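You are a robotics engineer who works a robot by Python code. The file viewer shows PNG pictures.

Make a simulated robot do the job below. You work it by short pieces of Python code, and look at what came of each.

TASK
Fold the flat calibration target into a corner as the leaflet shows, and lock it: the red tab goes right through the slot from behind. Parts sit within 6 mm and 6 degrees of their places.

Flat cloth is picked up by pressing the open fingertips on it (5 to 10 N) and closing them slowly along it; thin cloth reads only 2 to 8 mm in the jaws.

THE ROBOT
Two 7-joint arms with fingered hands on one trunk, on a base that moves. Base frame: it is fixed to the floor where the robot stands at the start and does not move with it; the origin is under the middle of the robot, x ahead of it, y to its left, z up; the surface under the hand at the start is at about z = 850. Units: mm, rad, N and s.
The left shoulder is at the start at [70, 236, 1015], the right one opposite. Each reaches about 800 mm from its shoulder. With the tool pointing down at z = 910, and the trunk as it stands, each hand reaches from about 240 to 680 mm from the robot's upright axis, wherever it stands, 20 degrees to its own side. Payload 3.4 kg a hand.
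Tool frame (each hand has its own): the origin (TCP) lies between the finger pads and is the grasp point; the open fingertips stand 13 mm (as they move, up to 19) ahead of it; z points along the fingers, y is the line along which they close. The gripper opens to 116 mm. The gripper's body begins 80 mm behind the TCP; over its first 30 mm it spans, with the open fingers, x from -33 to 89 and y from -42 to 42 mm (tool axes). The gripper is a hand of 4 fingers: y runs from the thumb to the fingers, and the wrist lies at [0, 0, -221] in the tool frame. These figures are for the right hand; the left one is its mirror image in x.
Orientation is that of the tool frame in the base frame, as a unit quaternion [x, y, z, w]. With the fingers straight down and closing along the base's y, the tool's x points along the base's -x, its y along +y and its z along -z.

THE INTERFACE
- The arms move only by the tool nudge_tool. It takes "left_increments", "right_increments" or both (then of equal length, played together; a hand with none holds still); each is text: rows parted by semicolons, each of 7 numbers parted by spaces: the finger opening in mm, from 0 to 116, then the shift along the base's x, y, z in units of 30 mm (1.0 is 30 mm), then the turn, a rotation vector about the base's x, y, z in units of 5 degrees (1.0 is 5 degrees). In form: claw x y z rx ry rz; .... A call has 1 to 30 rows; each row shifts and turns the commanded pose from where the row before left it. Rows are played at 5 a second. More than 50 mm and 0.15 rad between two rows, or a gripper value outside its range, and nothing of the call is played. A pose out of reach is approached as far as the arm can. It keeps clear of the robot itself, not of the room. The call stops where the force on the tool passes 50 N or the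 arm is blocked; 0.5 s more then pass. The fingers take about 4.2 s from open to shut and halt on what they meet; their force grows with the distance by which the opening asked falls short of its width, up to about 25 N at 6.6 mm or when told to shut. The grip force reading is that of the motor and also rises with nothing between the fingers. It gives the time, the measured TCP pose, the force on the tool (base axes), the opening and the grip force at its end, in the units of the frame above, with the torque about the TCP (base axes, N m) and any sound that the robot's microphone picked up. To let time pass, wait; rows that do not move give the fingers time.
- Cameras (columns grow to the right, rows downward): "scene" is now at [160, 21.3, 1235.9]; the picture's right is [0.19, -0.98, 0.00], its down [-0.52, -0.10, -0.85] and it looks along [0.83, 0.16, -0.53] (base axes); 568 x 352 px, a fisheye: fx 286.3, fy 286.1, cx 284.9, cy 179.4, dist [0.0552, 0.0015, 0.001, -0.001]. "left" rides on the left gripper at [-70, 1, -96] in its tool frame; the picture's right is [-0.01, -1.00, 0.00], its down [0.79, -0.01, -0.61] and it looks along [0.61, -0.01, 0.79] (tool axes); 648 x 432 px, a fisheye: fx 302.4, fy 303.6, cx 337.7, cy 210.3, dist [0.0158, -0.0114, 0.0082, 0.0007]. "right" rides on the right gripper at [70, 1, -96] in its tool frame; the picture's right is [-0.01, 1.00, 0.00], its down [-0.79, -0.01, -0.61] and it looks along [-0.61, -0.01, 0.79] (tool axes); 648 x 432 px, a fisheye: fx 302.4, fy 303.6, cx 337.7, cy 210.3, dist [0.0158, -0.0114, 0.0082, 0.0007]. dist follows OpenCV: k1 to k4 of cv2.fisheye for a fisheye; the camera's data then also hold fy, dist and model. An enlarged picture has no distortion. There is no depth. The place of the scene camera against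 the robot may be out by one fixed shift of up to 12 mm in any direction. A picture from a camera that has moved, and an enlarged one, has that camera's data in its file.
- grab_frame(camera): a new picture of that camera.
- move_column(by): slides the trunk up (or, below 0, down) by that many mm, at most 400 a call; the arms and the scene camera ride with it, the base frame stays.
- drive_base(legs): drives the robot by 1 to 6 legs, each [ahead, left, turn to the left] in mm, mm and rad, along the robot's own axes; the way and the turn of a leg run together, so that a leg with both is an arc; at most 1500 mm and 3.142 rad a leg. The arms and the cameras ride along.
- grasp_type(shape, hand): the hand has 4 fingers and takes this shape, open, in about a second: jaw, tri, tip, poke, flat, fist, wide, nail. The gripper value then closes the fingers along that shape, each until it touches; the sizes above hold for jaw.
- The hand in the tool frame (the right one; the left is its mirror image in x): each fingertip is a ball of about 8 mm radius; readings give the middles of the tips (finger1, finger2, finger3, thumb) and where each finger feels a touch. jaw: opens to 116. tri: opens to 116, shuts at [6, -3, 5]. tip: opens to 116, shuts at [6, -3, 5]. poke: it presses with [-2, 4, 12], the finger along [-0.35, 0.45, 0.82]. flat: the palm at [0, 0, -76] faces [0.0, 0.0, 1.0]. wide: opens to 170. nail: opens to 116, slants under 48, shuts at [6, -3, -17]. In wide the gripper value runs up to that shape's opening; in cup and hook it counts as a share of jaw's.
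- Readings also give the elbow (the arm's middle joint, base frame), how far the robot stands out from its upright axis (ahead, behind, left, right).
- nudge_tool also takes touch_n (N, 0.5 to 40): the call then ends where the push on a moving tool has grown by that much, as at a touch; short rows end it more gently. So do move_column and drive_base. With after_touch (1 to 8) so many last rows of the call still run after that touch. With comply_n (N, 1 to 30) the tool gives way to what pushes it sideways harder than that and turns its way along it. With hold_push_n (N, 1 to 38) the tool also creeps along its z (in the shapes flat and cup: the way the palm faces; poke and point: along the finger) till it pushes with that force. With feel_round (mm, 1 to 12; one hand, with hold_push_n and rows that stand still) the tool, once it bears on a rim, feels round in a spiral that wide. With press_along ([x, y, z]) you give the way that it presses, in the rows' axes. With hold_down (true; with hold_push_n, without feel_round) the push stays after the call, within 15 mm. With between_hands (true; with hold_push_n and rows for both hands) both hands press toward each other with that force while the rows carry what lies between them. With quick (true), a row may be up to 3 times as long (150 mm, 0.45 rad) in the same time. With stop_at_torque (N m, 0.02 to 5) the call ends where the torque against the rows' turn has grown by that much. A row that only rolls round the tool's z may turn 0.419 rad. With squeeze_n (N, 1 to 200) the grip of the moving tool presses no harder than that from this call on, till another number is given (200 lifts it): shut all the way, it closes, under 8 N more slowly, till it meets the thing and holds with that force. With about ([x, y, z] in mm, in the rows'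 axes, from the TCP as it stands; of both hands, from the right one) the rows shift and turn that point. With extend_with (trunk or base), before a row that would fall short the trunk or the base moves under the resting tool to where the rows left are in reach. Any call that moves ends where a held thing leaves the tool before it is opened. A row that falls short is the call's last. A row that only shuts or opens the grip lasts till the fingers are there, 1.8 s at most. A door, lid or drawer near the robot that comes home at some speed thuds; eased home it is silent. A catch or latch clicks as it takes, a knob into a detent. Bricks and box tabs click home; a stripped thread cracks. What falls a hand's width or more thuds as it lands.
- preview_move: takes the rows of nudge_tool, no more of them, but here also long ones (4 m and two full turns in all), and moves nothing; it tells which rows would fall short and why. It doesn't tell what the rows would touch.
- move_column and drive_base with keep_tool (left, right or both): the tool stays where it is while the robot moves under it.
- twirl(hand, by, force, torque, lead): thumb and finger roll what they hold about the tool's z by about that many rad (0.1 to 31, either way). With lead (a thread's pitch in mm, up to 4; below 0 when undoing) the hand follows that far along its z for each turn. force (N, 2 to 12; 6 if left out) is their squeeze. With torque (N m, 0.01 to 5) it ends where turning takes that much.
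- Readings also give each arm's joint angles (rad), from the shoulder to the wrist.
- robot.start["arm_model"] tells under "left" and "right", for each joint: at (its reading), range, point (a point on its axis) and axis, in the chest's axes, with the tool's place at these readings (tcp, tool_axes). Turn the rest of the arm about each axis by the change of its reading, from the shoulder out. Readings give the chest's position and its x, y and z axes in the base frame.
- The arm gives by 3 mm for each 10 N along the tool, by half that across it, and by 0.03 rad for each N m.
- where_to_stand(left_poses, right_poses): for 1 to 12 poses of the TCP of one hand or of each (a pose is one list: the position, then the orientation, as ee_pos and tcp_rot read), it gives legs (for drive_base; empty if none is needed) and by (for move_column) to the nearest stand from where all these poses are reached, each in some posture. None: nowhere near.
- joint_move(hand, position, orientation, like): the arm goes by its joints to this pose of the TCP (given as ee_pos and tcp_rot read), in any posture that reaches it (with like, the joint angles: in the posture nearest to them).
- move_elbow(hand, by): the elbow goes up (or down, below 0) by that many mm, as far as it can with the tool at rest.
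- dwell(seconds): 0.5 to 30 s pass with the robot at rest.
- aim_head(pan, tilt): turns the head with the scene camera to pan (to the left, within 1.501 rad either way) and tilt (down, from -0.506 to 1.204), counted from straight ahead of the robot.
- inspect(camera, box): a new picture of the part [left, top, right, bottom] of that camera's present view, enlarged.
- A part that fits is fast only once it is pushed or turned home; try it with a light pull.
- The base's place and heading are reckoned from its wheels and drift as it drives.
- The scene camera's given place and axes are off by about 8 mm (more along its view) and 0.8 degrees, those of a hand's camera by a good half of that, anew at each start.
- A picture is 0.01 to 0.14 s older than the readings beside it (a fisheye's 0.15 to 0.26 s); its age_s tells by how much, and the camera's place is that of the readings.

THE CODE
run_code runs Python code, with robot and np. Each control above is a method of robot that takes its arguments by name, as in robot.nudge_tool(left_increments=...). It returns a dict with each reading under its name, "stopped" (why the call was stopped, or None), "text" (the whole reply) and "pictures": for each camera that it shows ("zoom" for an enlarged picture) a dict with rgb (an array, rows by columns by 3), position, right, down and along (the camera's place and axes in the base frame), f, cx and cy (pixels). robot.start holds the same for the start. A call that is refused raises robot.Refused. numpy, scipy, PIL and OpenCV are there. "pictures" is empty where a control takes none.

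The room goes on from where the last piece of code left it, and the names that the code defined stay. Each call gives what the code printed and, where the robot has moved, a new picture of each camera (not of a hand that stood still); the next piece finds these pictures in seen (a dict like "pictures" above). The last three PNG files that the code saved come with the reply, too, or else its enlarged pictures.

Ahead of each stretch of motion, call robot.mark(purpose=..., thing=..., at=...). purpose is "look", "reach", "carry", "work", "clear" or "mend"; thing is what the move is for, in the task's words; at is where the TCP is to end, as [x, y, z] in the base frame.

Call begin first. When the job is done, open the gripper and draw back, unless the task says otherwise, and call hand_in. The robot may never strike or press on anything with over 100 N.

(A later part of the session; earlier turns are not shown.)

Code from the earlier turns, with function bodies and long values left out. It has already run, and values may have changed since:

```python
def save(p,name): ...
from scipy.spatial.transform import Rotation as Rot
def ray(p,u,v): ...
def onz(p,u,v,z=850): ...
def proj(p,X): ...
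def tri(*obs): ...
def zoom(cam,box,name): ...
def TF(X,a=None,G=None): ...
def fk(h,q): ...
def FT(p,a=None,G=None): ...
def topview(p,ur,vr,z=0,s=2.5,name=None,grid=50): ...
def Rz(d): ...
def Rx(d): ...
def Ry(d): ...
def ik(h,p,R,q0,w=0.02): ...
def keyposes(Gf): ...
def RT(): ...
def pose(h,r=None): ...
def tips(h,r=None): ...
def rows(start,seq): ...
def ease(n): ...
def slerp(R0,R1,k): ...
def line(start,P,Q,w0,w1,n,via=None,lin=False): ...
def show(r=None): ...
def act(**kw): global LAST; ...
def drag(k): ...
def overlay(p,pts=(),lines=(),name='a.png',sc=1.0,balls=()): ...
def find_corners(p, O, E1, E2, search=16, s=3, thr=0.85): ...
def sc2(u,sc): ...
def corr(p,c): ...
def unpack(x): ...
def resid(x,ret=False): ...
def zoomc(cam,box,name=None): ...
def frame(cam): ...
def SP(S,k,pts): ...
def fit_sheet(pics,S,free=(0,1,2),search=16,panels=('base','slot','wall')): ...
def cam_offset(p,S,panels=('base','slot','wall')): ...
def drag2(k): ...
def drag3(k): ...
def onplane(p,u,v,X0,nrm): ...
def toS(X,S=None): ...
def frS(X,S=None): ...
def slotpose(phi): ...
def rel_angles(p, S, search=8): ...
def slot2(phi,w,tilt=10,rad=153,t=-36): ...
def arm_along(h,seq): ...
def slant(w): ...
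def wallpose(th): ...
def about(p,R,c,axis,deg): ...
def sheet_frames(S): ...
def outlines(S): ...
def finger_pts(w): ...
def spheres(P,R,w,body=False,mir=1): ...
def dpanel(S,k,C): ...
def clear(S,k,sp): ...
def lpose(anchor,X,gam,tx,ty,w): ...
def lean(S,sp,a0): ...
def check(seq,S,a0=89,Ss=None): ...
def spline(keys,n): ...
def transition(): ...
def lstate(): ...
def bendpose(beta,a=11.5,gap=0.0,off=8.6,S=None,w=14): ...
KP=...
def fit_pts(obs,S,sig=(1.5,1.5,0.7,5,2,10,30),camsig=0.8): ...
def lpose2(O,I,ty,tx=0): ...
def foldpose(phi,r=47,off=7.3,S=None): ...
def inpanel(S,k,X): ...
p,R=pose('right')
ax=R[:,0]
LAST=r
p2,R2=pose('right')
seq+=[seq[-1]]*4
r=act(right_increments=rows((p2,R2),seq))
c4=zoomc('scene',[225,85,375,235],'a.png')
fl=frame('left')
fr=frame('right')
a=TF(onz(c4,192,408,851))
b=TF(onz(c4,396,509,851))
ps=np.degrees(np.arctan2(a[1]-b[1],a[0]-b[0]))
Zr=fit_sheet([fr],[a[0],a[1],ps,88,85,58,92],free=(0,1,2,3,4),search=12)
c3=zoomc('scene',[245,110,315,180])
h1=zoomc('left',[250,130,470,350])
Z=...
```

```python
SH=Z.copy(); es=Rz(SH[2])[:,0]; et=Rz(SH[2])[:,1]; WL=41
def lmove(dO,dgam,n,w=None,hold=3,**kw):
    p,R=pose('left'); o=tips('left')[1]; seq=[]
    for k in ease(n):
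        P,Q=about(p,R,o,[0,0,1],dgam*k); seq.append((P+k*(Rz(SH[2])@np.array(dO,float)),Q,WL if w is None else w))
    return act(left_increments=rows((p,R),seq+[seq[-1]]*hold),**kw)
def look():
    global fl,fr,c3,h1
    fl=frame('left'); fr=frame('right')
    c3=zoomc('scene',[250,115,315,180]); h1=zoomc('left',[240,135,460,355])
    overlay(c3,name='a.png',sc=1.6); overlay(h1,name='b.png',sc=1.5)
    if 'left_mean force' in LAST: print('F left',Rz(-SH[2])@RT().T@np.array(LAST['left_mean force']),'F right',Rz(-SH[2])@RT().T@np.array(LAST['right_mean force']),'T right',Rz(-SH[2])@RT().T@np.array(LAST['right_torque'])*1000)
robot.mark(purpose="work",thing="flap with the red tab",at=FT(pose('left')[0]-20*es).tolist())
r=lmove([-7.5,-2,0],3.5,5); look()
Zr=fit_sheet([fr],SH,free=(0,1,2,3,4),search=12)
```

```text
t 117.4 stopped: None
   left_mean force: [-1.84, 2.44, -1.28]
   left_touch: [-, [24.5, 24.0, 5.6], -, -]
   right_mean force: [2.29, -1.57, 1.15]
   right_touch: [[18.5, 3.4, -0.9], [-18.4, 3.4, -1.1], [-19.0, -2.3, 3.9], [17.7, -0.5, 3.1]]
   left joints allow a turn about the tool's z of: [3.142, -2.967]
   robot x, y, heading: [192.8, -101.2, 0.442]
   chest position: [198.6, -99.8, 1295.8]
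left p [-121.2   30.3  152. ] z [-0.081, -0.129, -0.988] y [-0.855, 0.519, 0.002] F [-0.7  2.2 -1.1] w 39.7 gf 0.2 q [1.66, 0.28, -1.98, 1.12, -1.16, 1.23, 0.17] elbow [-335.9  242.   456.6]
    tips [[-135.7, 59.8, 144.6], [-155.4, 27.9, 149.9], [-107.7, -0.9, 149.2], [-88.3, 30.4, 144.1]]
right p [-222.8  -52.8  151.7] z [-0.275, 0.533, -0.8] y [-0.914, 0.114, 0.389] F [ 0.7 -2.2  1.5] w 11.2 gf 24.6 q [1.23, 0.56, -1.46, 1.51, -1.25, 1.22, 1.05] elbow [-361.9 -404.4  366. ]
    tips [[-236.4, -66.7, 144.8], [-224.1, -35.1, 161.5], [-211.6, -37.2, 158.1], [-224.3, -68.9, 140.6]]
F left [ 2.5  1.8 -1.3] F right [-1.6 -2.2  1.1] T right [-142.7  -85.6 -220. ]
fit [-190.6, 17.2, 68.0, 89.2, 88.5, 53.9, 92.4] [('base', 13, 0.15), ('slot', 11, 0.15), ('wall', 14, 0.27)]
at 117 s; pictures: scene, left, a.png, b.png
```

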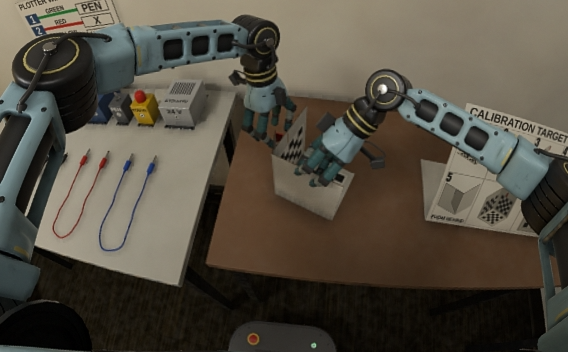

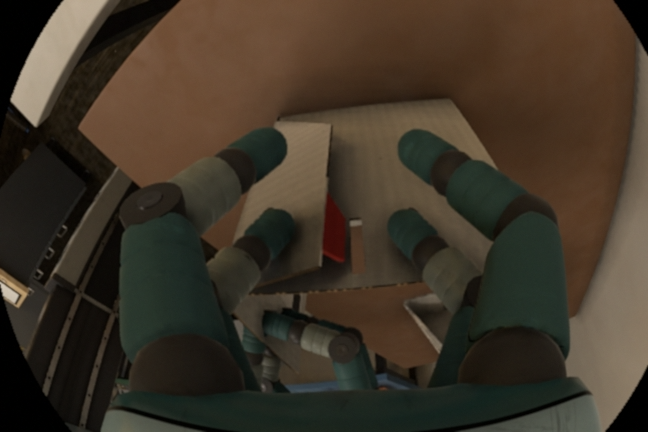

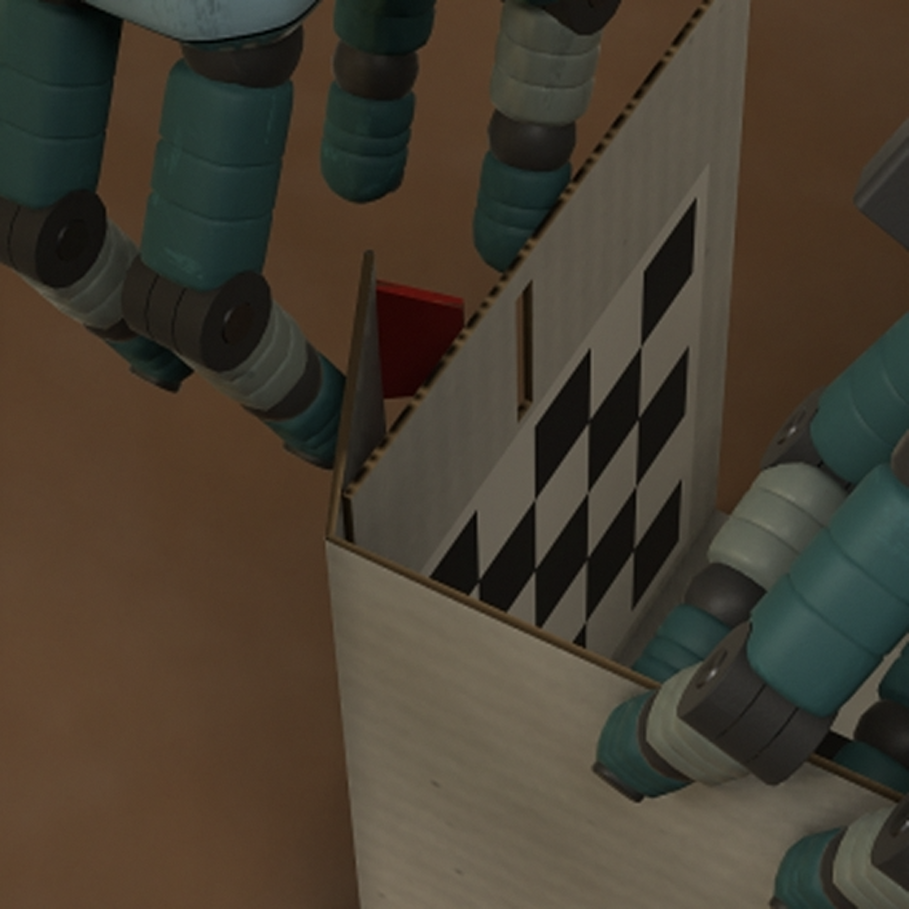

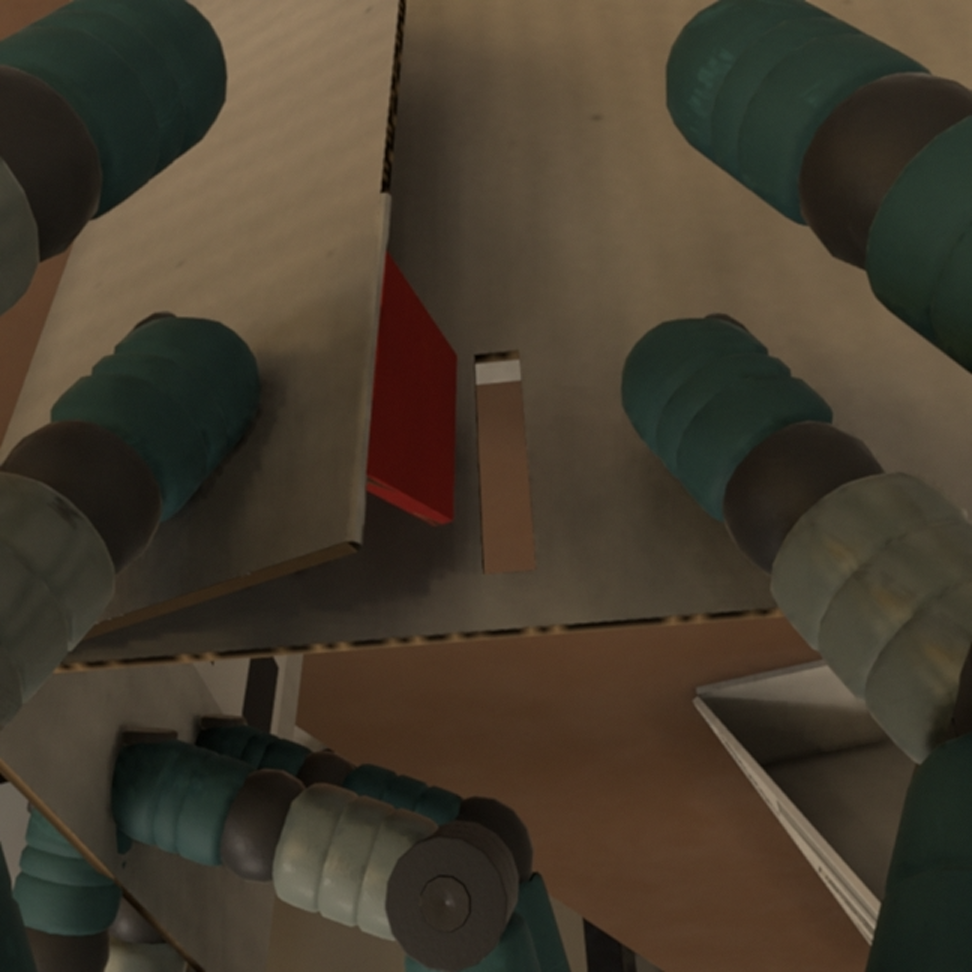

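```python
def report(Z):
    for k in ('ct','rt','tt','tb'): print(k,'in slot frame',inpanel(Z,'slot',SP(Z,*KP[k])))
    print('O in flap',inpanel(Z,'flap',tips('left')[1]),'I in slot',inpanel(Z,'slot',tips('left')[2]))
Zr[5]=65
Z=fit_pts([(h1,1.5,dict(tt=(444,522),tb=(452,357),rt=(368,483),ft=(355,547),s1=(485,573),s2=(535,570),s3=(474,355),s4=(519,351))),(fl,1,dict(sb=(449,98),fb=(332,125),g=(280,116))),(c3,1.6,dict(ft=(369,252),tt=(462,303),sn=(348,492),ct=(330,538)))],Zr,sig=(2,2,1,1,1,20,3)); report(Z)
SH=Z.copy(); es=Rz(SH[2])[:,0]; et=Rz(SH[2])[:,1]
p,R=pose('right'); pl_,Rl_=pose('left')
sR=line((p,R),p,Rot.from_rotvec(np.radians(-3.5)*R[:,0]).as_matrix()@R,0,0,4); sL=line((pl_,Rl_),pl_+2.5*et-1*es,Rl_,WL,WL,4)
r=act(right_increments=rows((p,R),sR+[sR[-1]]*3),left_increments=rows((pl_,Rl_),sL+[sL[-1]]*3)); look()
Zr=fit_sheet([fr],SH,free=(0,1,2,3,4),search=12)
```

```text
[-187.7, 16.5, 68.3, 88.6, 87.5, 66.6, 91.8] [0.1, 0.0, -0.2, -0.8, 0.2, -1.2, 0.3, -0.7, -0.0] [('tt', [0.0, 0.7]), ('tb', [-0.2, -0.0]), ('rt', [-0.5, -0.6]), ('ft', [0.2, -0.1]), ('s1', [-0.2, 0.3]), ('s2', [0.3, 0.1]), ('s3', [0.1, 0.2]), ('s4', [0.1, 0.1]), ('sb', [1.3, -0.1]), ('fb', [-0.0, -0.2]), ('g', [-0.5, 0.5]), ('ft', [0.3, -0.2]), ('tt', [0.2, -0.3]), ('sn', [-0.7, 0.8]), ('ct', [-0.1, -0.1])]
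ct in slot frame [169.8   8.3   2.1]
rt in slot frame [164.8 -47.5 -22.1]
tt in slot frame [161.2 -53.5  -7.3]
tb in slot frame [136.2 -54.6  -7.9]
O in flap [ 40.6 148.4  -5.7] I in slot [148.3 -80.7  -9.8]
t 119.0 stopped: None
   left_mean force: [-1.19, 1.44, -1.3]
   left_touch: [-, [24.2, 25.4, 5.8], -, -]
   right_mean force: [1.97, -1.84, 2.0]
   right_touch: [[19.2, 2.8, -1.1], [-19.0, 3.8, -0.5], [-19.1, -2.3, 3.7], [17.8, -2.2, 4.2]]
   left joints allow a turn about the tool's z of: [3.142, -2.967]
   right joints allow a turn about the tool's z of: [2.094, -4.014]
   robot x, y, heading: [192.8, -101.2, 0.442]
   chest position: [198.6, -99.8, 1295.8]
left p [-122.3   30.9  152.3] z [-0.081, -0.129, -0.988] y [-0.855, 0.519, 0.002] F [-1.2  2.1 -0.5] w 40.0 gf 0.1 q [1.66, 0.28, -1.98, 1.14, -1.16, 1.23, 0.18] elbow [-336.2  244.6  456.9]
    tips [[-136.8, 60.5, 144.9], [-157.4, 29.3, 150.6], [-108.9, -0.3, 149.5], [-89.4, 31.0, 144.4]]
right p [-224.6  -52.1  152.4] z [-0.337, 0.536, -0.774] y [-0.895, 0.072, 0.44] F [ 1.1 -2.7  2.6] w 11.0 gf 25.3 q [1.22, 0.53, -1.44, 1.44, -1.2, 1.27, 0.99] elbow [-361.1 -391.8  360.3]
    tips [[-236.8, -67.1, 145.5], [-225.8, -34.9, 163.1], [-213.7, -36.1, 158.4], [-225.4, -68.6, 140.4]]
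F left [ 1.5  1.1 -1.3] F right [-1.9 -1.9  2. ] T right [-242.6  -48.4 -230. ]
fit [-200.2, 21.2, 70.0, 90.1, 91.0, 66.6, 91.8] [('base', 13, 0.14), ('slot', 11, 0.14), ('wall', 14, 0.22)]
at 119 s; pictures: scene, right, a.png, b.png
```

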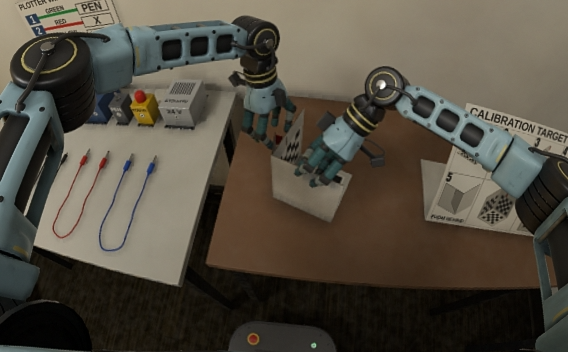

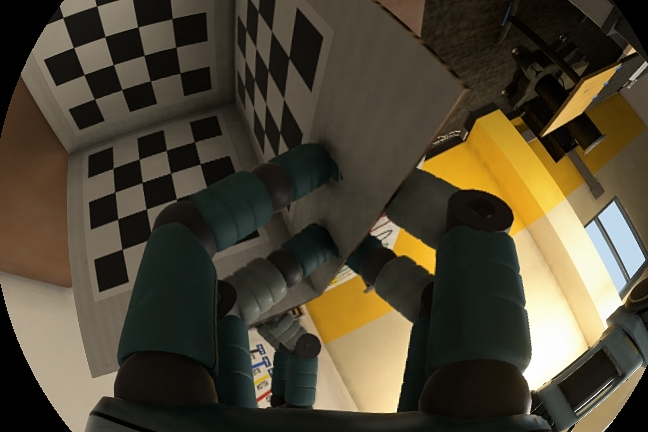

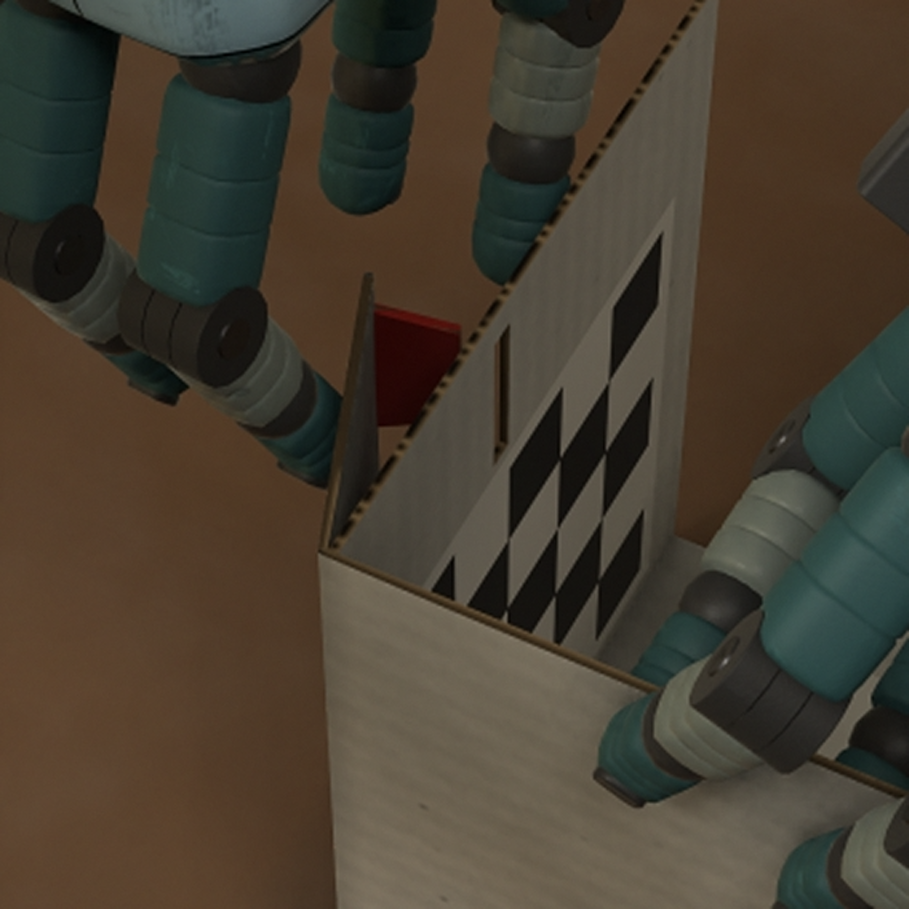

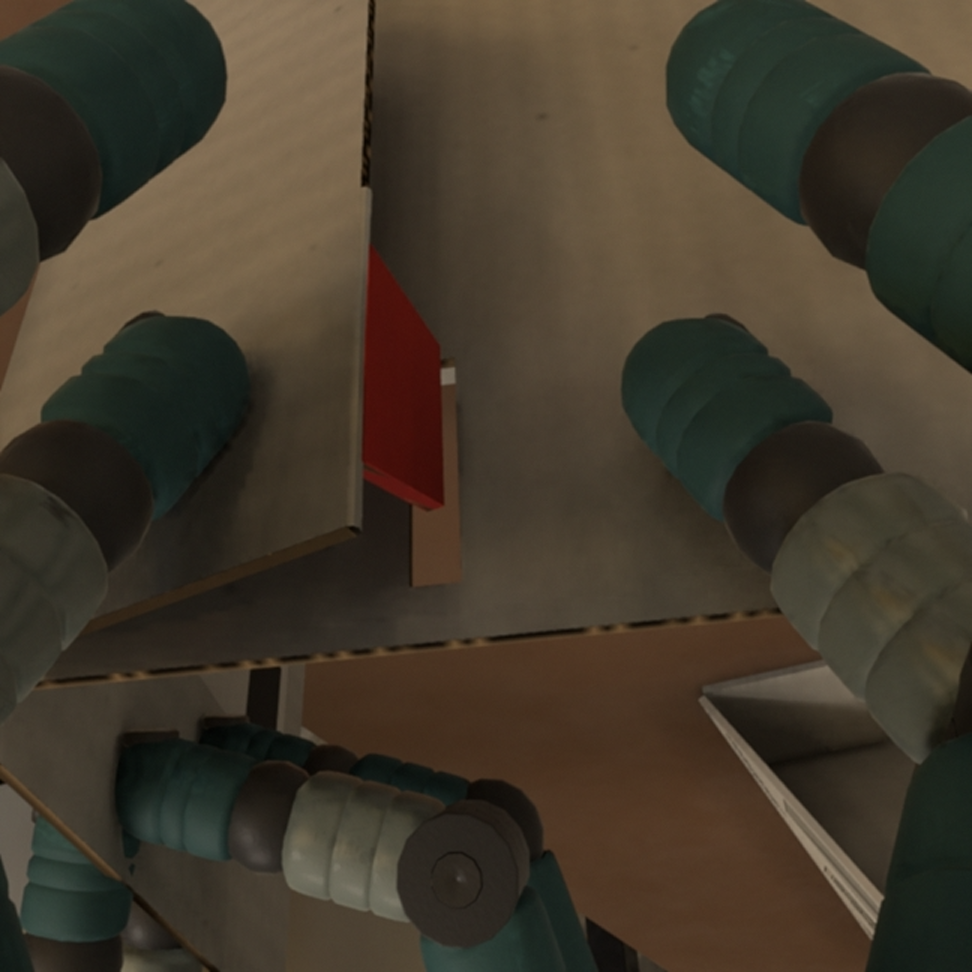

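```python
Z=fit_pts([(h1,1.5,dict(tt=(436,508),tb=(434,347),rt=(362,472),ft=(355,531),s1=(412,585),s2=(462,582),s4=(455,358))),(c3,1.6,dict(ft=(368,274),tt=(459,328),sn=(335,545),ct=(322,552)))],Zr,sig=(2,2,0.7,0.7,0.7,20,3)); report(Z)
SH=Z.copy(); es=Rz(SH[2])[:,0]; et=Rz(SH[2])[:,1]
r0=inpanel(Z,'flap',tips('left')[1])
for a in (70,74,78,84,90):
    Zc=SH.copy(); Zc[5]=a; print(a,inpanel(Zc,'slot',SP(Zc,*KP['tt'])),inpanel(Zc,'slot',SP(Zc,*KP['rt'])),'dO',toS(SP(Zc,'flap',r0))-toS(tips('left')[1]))
print(toS(tips('left')))
r=lmove([-6.5,-1.5,0],7,5); look()
```

```text
[-199.9, 19.3, 70.4, 89.9, 90.0, 69.6, 91.6] [-0.2, -0.0, 0.1, 1.7, -0.1, 0.9] [('tt', [-0.0, 0.5]), ('tb', [-0.0, -0.0]), ('rt', [-0.3, -1.0]), ('ft', [0.1, -0.2]), ('s1', [0.0, 0.1]), ('s2', [0.3, -0.1]), ('s4', [0.4, 0.1]), ('ft', [0.2, -0.1]), ('tt', [0.3, -0.1]), ('sn', [-0.5, 1.1]), ('ct', [-0.1, 0.0])]
ct in slot frame [170.    0.9  -1.6]
rt in slot frame [162.  -55.8 -22.7]
tt in slot frame [158.5 -61.   -7.6]
tb in slot frame [133.5 -60.9  -7.6]
O in flap [ 44.8 150.5  -7.2] I in slot [148.3 -92.3 -11.8]
70 [158.5 -61.   -7.1] [162.  -56.  -22.3] dO [-0.3 -0.2 -0. ]
74 [158.5 -61.2  -2.8] [162.  -57.3 -18.3] dO [-3.  -1.6 -0. ]
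78 [158.5 -61.2   1.5] [162.  -58.3 -14.2] dO [-5.7 -2.8 -0. ]
84 [158.4 -60.5   8. ] [162.  -59.3  -7.9] dO [-10.   -4.2  -0. ]
90 [158.4 -59.2  14.4] [162.  -59.6  -1.6] dO [-14.5  -5.2  -0. ]
[[  60.   -45.6  144.9]
 [  23.6  -36.7  150.6]
 [  12.1  -92.3  149.5]
 [  48.1 -100.1  144.4]]
t 120.9 stopped: None
   left_mean force: [-1.13, 2.19, -0.61]
   left_touch: [-, [24.9, 25.7, 4.0], -, -]
   right_mean force: [0.92, -2.6, 1.88]
   right_touch: [[18.8, 3.0, -0.2], [-18.9, 2.9, -1.3], [-19.1, -1.9, 3.9], [17.9, -2.4, 4.9]]
   left joints allow a turn about the tool's z of: [3.316, -2.793]
   robot x, y, heading: [192.8, -101.2, 0.442]
   chest position: [198.3, -100.0, 1295.8]
left p [-125.9   30.2  151.7] z [-0.061, -0.143, -0.988] y [-0.914, 0.406, -0.002] F [ 0.4  2.4 -0.7] w 39.7 gf 0.0 q [1.67, 0.3, -2.0, 1.18, -1.16, 1.19, 0.33] elbow [-339.7  248.5  463.6]
    tips [[-144.0, 57.7, 144.1], [-159.4, 23.6, 151.0], [-108.6, 1.0, 149.1], [-93.3, 34.5, 143.9]]
right p [-224.7  -51.8  152.4] z [-0.337, 0.536, -0.774] y [-0.895, 0.072, 0.44] F [-1.2 -2.6  1.4] w 11.0 gf 25.1 q [1.22, 0.53, -1.44, 1.44, -1.2, 1.27, 0.99] elbow [-358.6 -393.4  362.2]
    tips [[-237.4, -66.8, 145.9], [-225.9, -34.7, 163.1], [-213.8, -35.9, 158.4], [-225.5, -68.4, 140.4]]
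F left [ 2.3  0.9 -0.6] F right [-2.7 -0.7  1.9] T right [-255.   -48.7 -210. ]
at 121 s; pictures: scene, left, a.png, b.png
```

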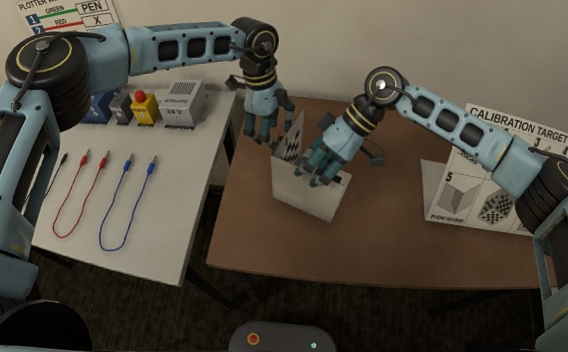

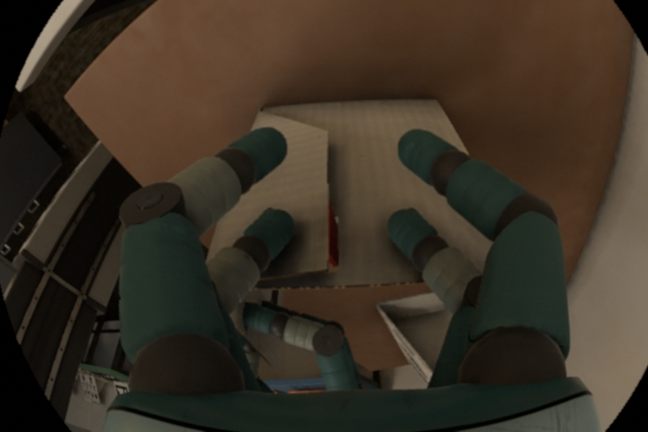

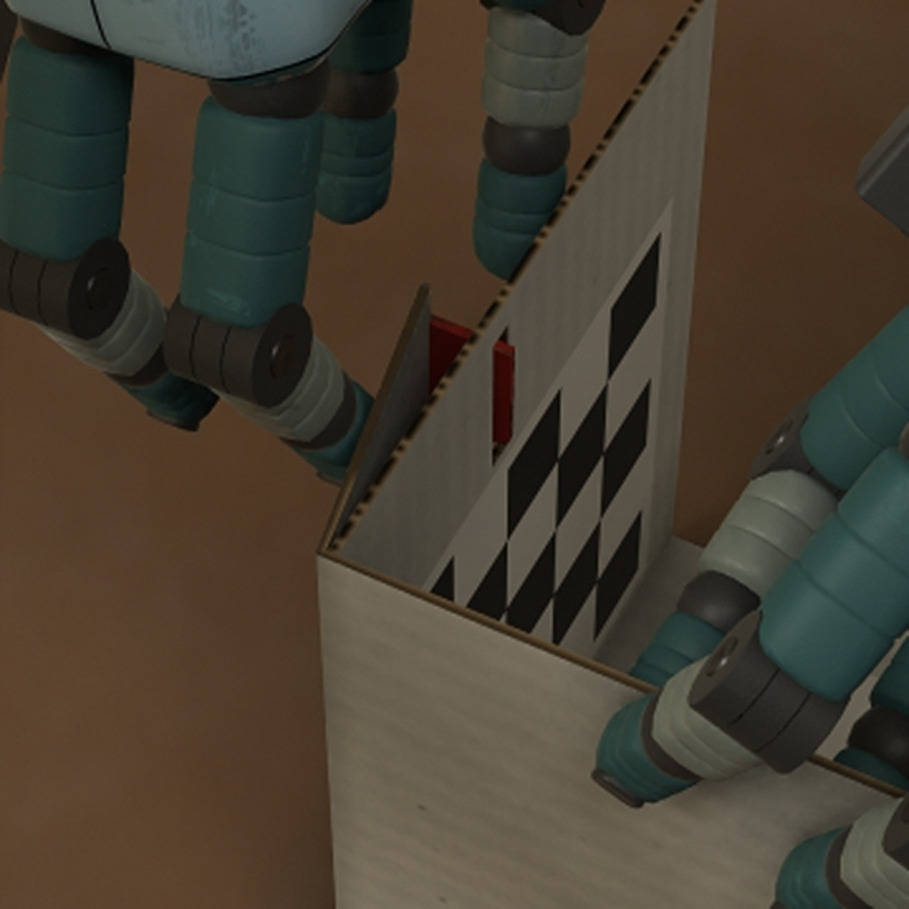

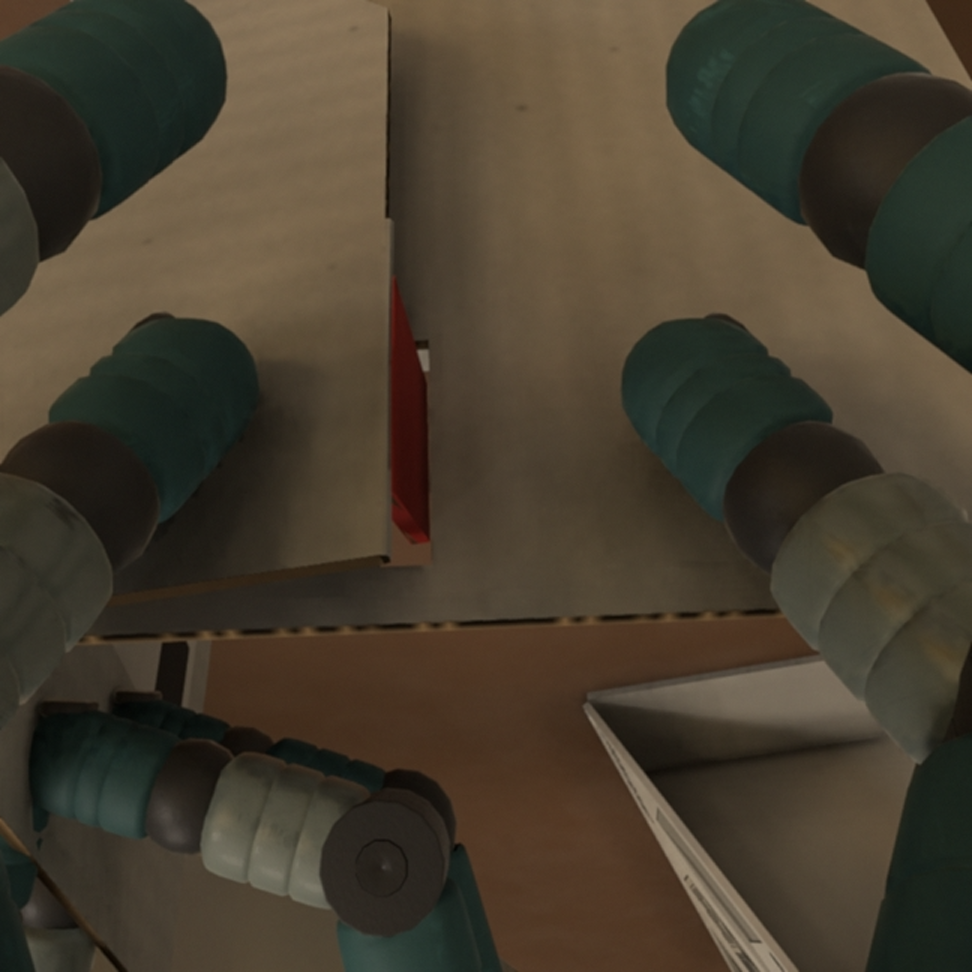

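```python
print(toS(tips('left')))
r=lmove([-9.5,-0.5,0],12.5,7); look(); print(toS(tips('left')))
Zr=fit_sheet([fr],SH,free=(0,1,2,3,4),search=12)
```

```text
[[ 54.9 -39.7 144.1]
 [ 17.6 -36.7 151. ]
 [ 13.4 -92.1 149.1]
 [ 50.1 -95.3 143.9]]
t 123.1 stopped: None
   left_mean force: [-2.13, 6.55, 0.21]
   left_touch: [-, [24.1, 29.6, 9.4], -, -]
   right_mean force: [1.5, -6.17, 1.72]
   right_touch: [[19.3, 3.5, -1.4], [-19.0, 2.9, -1.3], [-19.2, -3.6, 4.0], [17.9, -2.3, 3.9]]
   left joints allow a turn about the tool's z of: [3.491, -2.618]
   robot x, y, heading: [192.8, -101.2, 0.442]
   chest position: [198.1, -99.7, 1295.8]
   heard: click
left p [-130.1   29.2  152.9] z [-0.032, -0.148, -0.988] y [-0.979, 0.202, 0.001] F [ 0.9  6.2 -0.6] w 39.8 gf 0.0 q [1.7, 0.33, -2.02, 1.26, -1.18, 1.14, 0.58] elbow [-340.8  258.1  468.6]
    tips [[-153.7, 52.2, 145.5], [-162.2, 15.3, 151.4], [-107.0, 4.3, 150.1], [-99.2, 40.4, 145.1]]
right p [-224.6  -52.6  152.2] z [-0.337, 0.537, -0.773] y [-0.895, 0.073, 0.441] F [-1.7 -5.6  2.1] w 11.3 gf 25.1 q [1.22, 0.53, -1.44, 1.44, -1.2, 1.27, 0.99] elbow [-360.5 -391.1  364.4]
    tips [[-237.4, -67.5, 145.7], [-225.8, -35.4, 162.9], [-213.6, -36.6, 156.9], [-225.4, -69.1, 140.2]]
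F left [6.7 1.6 0.2] F right [-6.3 -1.   1.7] T right [-258.4  -88.6 -250. ]
[[ 46.5 -32.5 145.5]
 [  8.9 -36.8 151.4]
 [ 17.1 -92.5 150.1]
 [ 53.7 -87.8 145.1]]
fit [-200.5, 20.6, 70.4, 90.4, 91.0, 69.6, 91.6] [('base', 13, 0.16), ('slot', 11, 0.15), ('wall', 14, 0.24)]
at 123 s; pictures: scene, left, a.png, b.png
```

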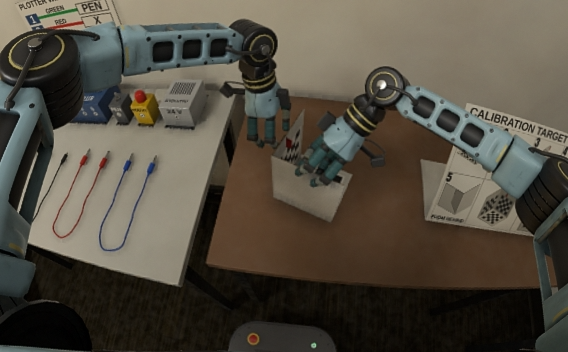

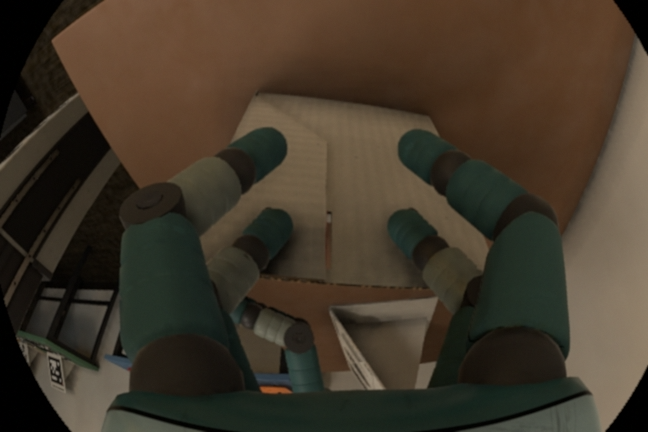

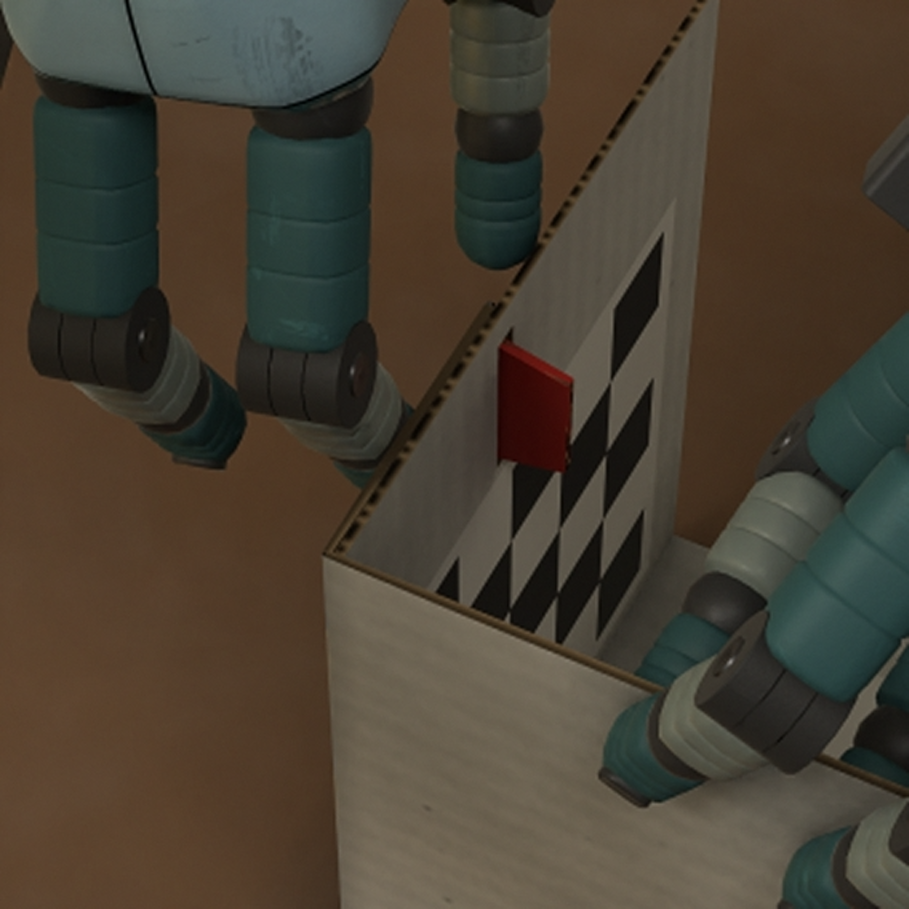

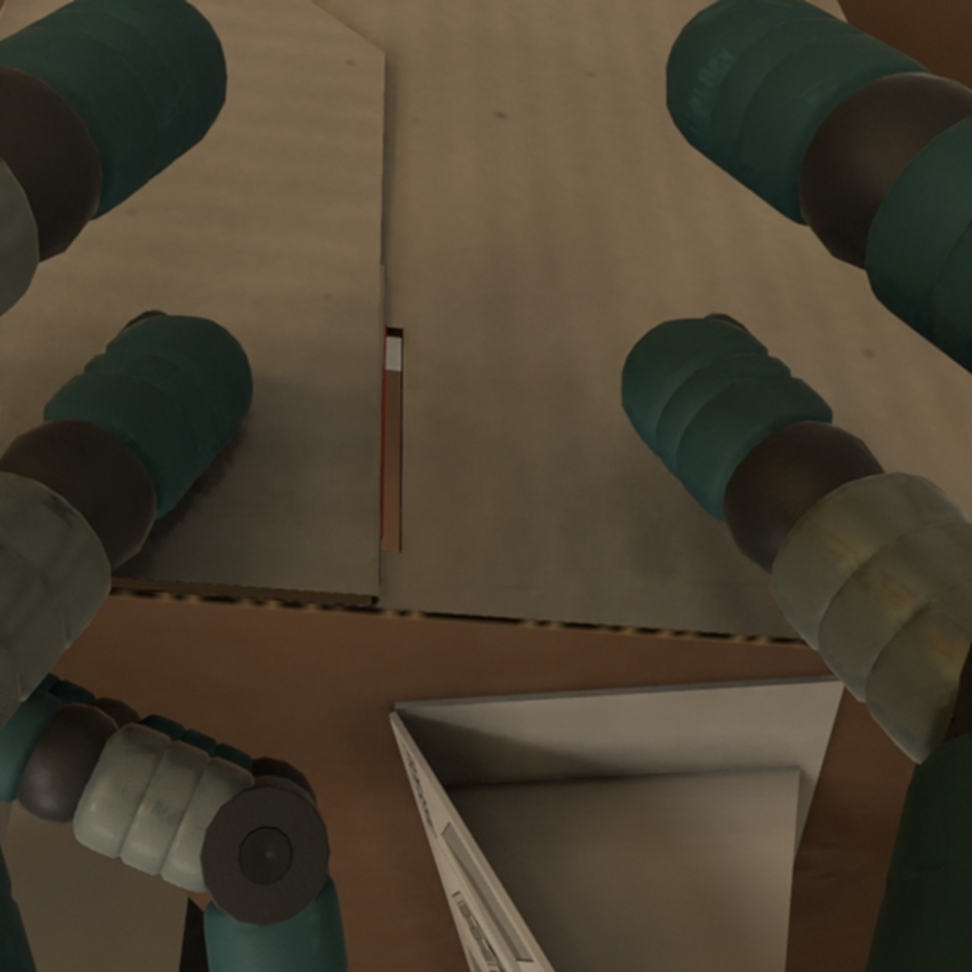

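```python
p,R=pose('right'); pl_,Rl_=pose('left')
robot.mark(purpose="clear",thing="flap with the red tab",at=FT(pl_+9*es).tolist())
print('rel tilt',np.degrees(np.arccos(R[:,1]@et)))
Rn=Rot.from_rotvec(np.radians(28)*R[:,0]).as_matrix()@R; print(Rn[:,1]@Rz(SH[2]))
r=lmove([9,0,0],0,4,hold=2); look()
```

```text
rel tilt 29.847066755427125
[-0.  1.  0.]
t 124.5 stopped: None
   left_mean force: [0.03, 0.01, -0.04]
   right_mean force: [0.26, -0.37, 1.49]
   right_touch: [[18.5, 2.8, -0.8], [-18.2, 3.1, -0.4], [-19.0, -1.7, 2.1], [19.4, -3.2, 3.6]]
   left joints allow a turn about the tool's z of: [3.491, -2.618]
   robot x, y, heading: [192.8, -101.2, 0.442]
   chest position: [198.4, -100.0, 1295.8]
left p [-126.    35.9  152.3] z [-0.032, -0.151, -0.988] y [-0.98, 0.197, 0.002] F [-0.1  0.3  0.3] w 39.8 gf 0.1 q [1.7, 0.34, -2.02, 1.25, -1.18, 1.14, 0.57] elbow [-340.7  262.4  470.5]
    tips [[-149.7, 58.7, 144.8], [-158.0, 21.8, 150.8], [-102.7, 11.1, 149.5], [-95.1, 47.2, 144.4]]
right p [-223.7  -51.3  153.3] z [-0.337, 0.534, -0.775] y [-0.896, 0.07, 0.438] F [-0.4 -0.2  0.8] w 11.8 gf 25.3 q [1.22, 0.53, -1.44, 1.43, -1.2, 1.28, 0.99] elbow [-359.5 -391.8  361.7]
    tips [[-236.4, -66.4, 146.7], [-225.0, -34.1, 164.0], [-212.8, -35.3, 158.0], [-222.7, -67.5, 141.5]]
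F left [ 0. -0. -0.] F right [-0.4 -0.2  1.5] T right [-263.3  -28.  -100. ]
at 125 s; pictures: scene, left, a.png, b.png
```

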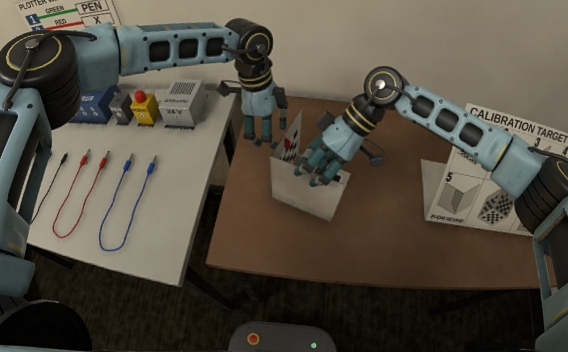

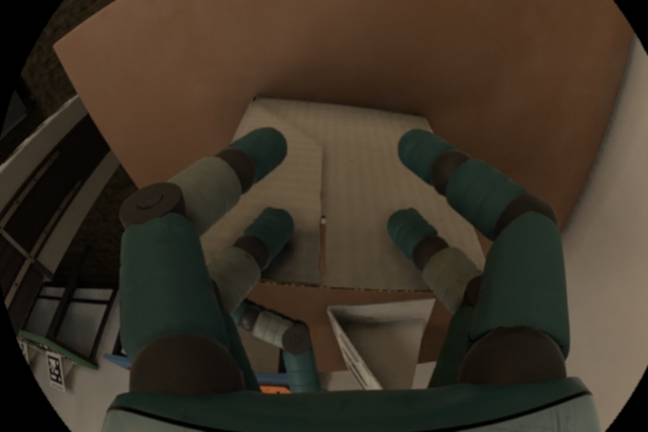

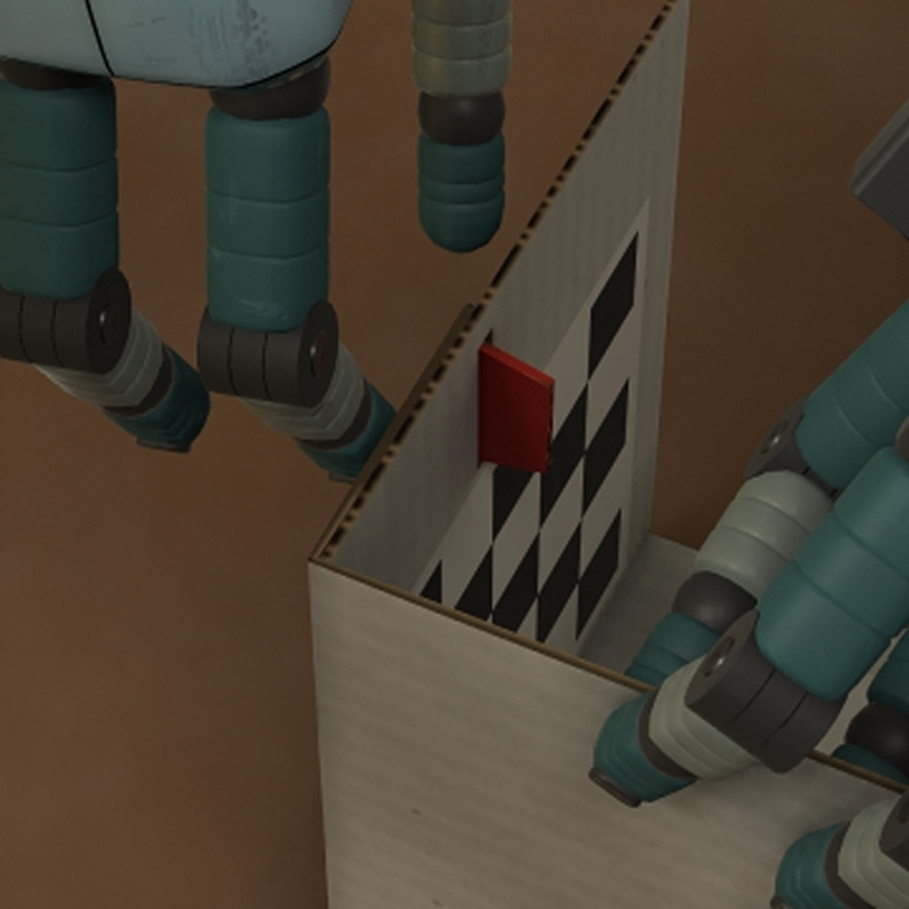

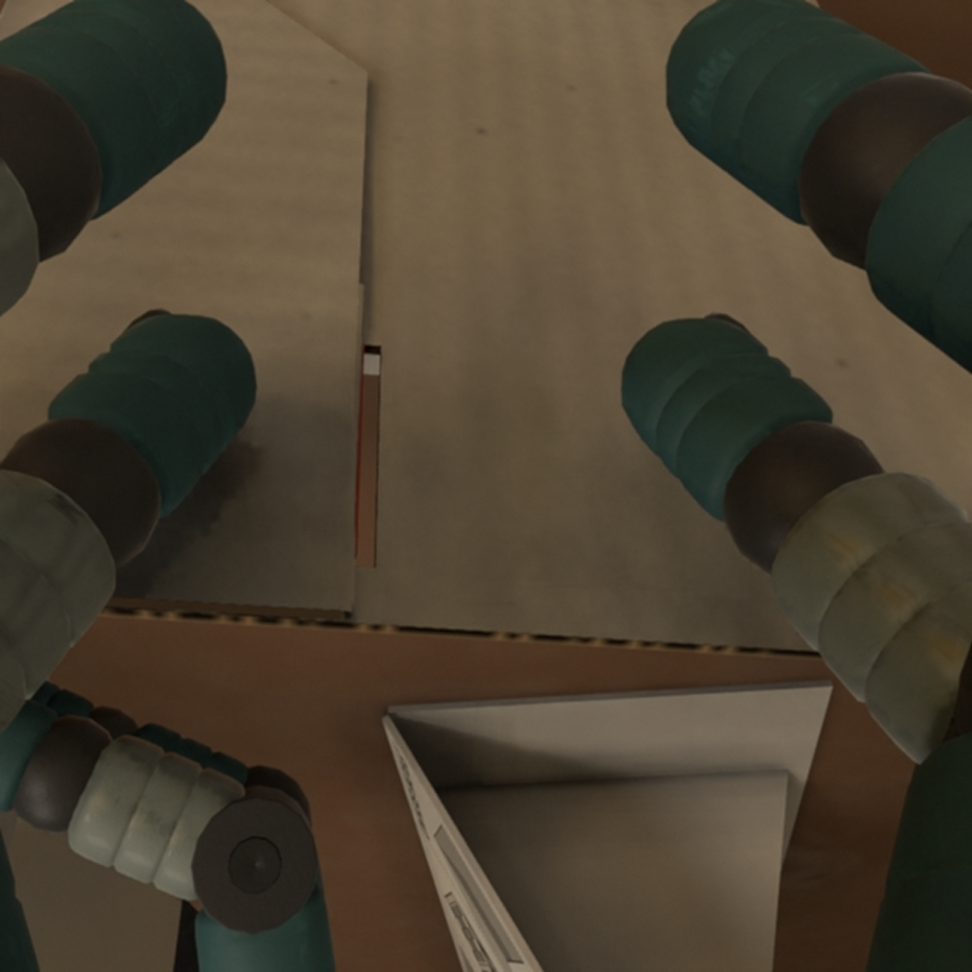

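```python
p,R=pose('right')
Rn=Rot.from_rotvec(np.radians(30)*R[:,0]).as_matrix()@R
robot.mark(purpose="clear",thing="calibration target",at=FT(p).tolist())
seq=line((p,R),p-[0,0,0.5],Rn,0,0,7); seq+=[(seq[-1][0],Rn,w) for w in (25,35,45,55,60,60)]
r=act(right_increments=rows((p,R),seq)); look()
Zr=fit_sheet([fr],SH,free=(0,1,2,3),search=12,panels=('base','slot')); print(toS(tips('right'),Zr),toS(tips('left'),Zr))
```

```text
t 128.8 stopped: None
   left_mean force: [-0.15, -0.15, 0.08]
   right_mean force: [0.01, -0.16, -0.2]
   right joints allow a turn about the tool's z of: [1.396, -4.712]
   robot x, y, heading: [192.8, -101.2, 0.442]
   chest position: [198.4, -99.8, 1296.0]
left p [-125.9   35.9  152.2] z [-0.032, -0.151, -0.988] y [-0.98, 0.197, 0.002] F [ 0.3  0.5 -0.3] w 39.6 gf 0.1 q [1.7, 0.34, -2.02, 1.25, -1.18, 1.14, 0.57] elbow [-341.   259.1  469.6]
    tips [[-149.6, 58.8, 144.7], [-158.4, 22.3, 150.5], [-102.6, 11.2, 149.4], [-95.0, 47.2, 144.3]]
right p [-224.8  -49.6  150.2] z [0.145, 0.432, -0.89] y [-0.944, 0.329, 0.006] F [ 0.   0.1 -0.2] w 59.4 gf 0.0 q [1.34, 0.67, -1.62, 1.93, -1.84, 0.98, 1.64] elbow [-369.7 -428.2  391.6]
    tips [[-265.5, -51.0, 138.0], [-253.5, -19.7, 154.9], [-182.9, -44.8, 154.2], [-193.5, -74.3, 137.7]]
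F left [-0.1  0.2  0.1] F right [-0.2  0.  -0.2] T right [ 10.8   9.1 -40. ]
fit [-200.8, 22.0, 72.9, 89.7, 90.0, 69.6, 91.6] [('base', 10, 0.1), ('slot', 8, 0.19)]
[[-88.7  40.3 138. ]
 [-55.3  38.  154.9]
 [-58.6 -36.8 154.2]
 [-89.9 -35.4 137.7]] [[ 50.3 -38.2 144.7]
 [ 12.8 -40.5 150.5]
 [ 18.7 -97.1 149.4]
 [ 55.3 -93.7 144.3]]
at 129 s; pictures: scene, right, a.png, b.png
```

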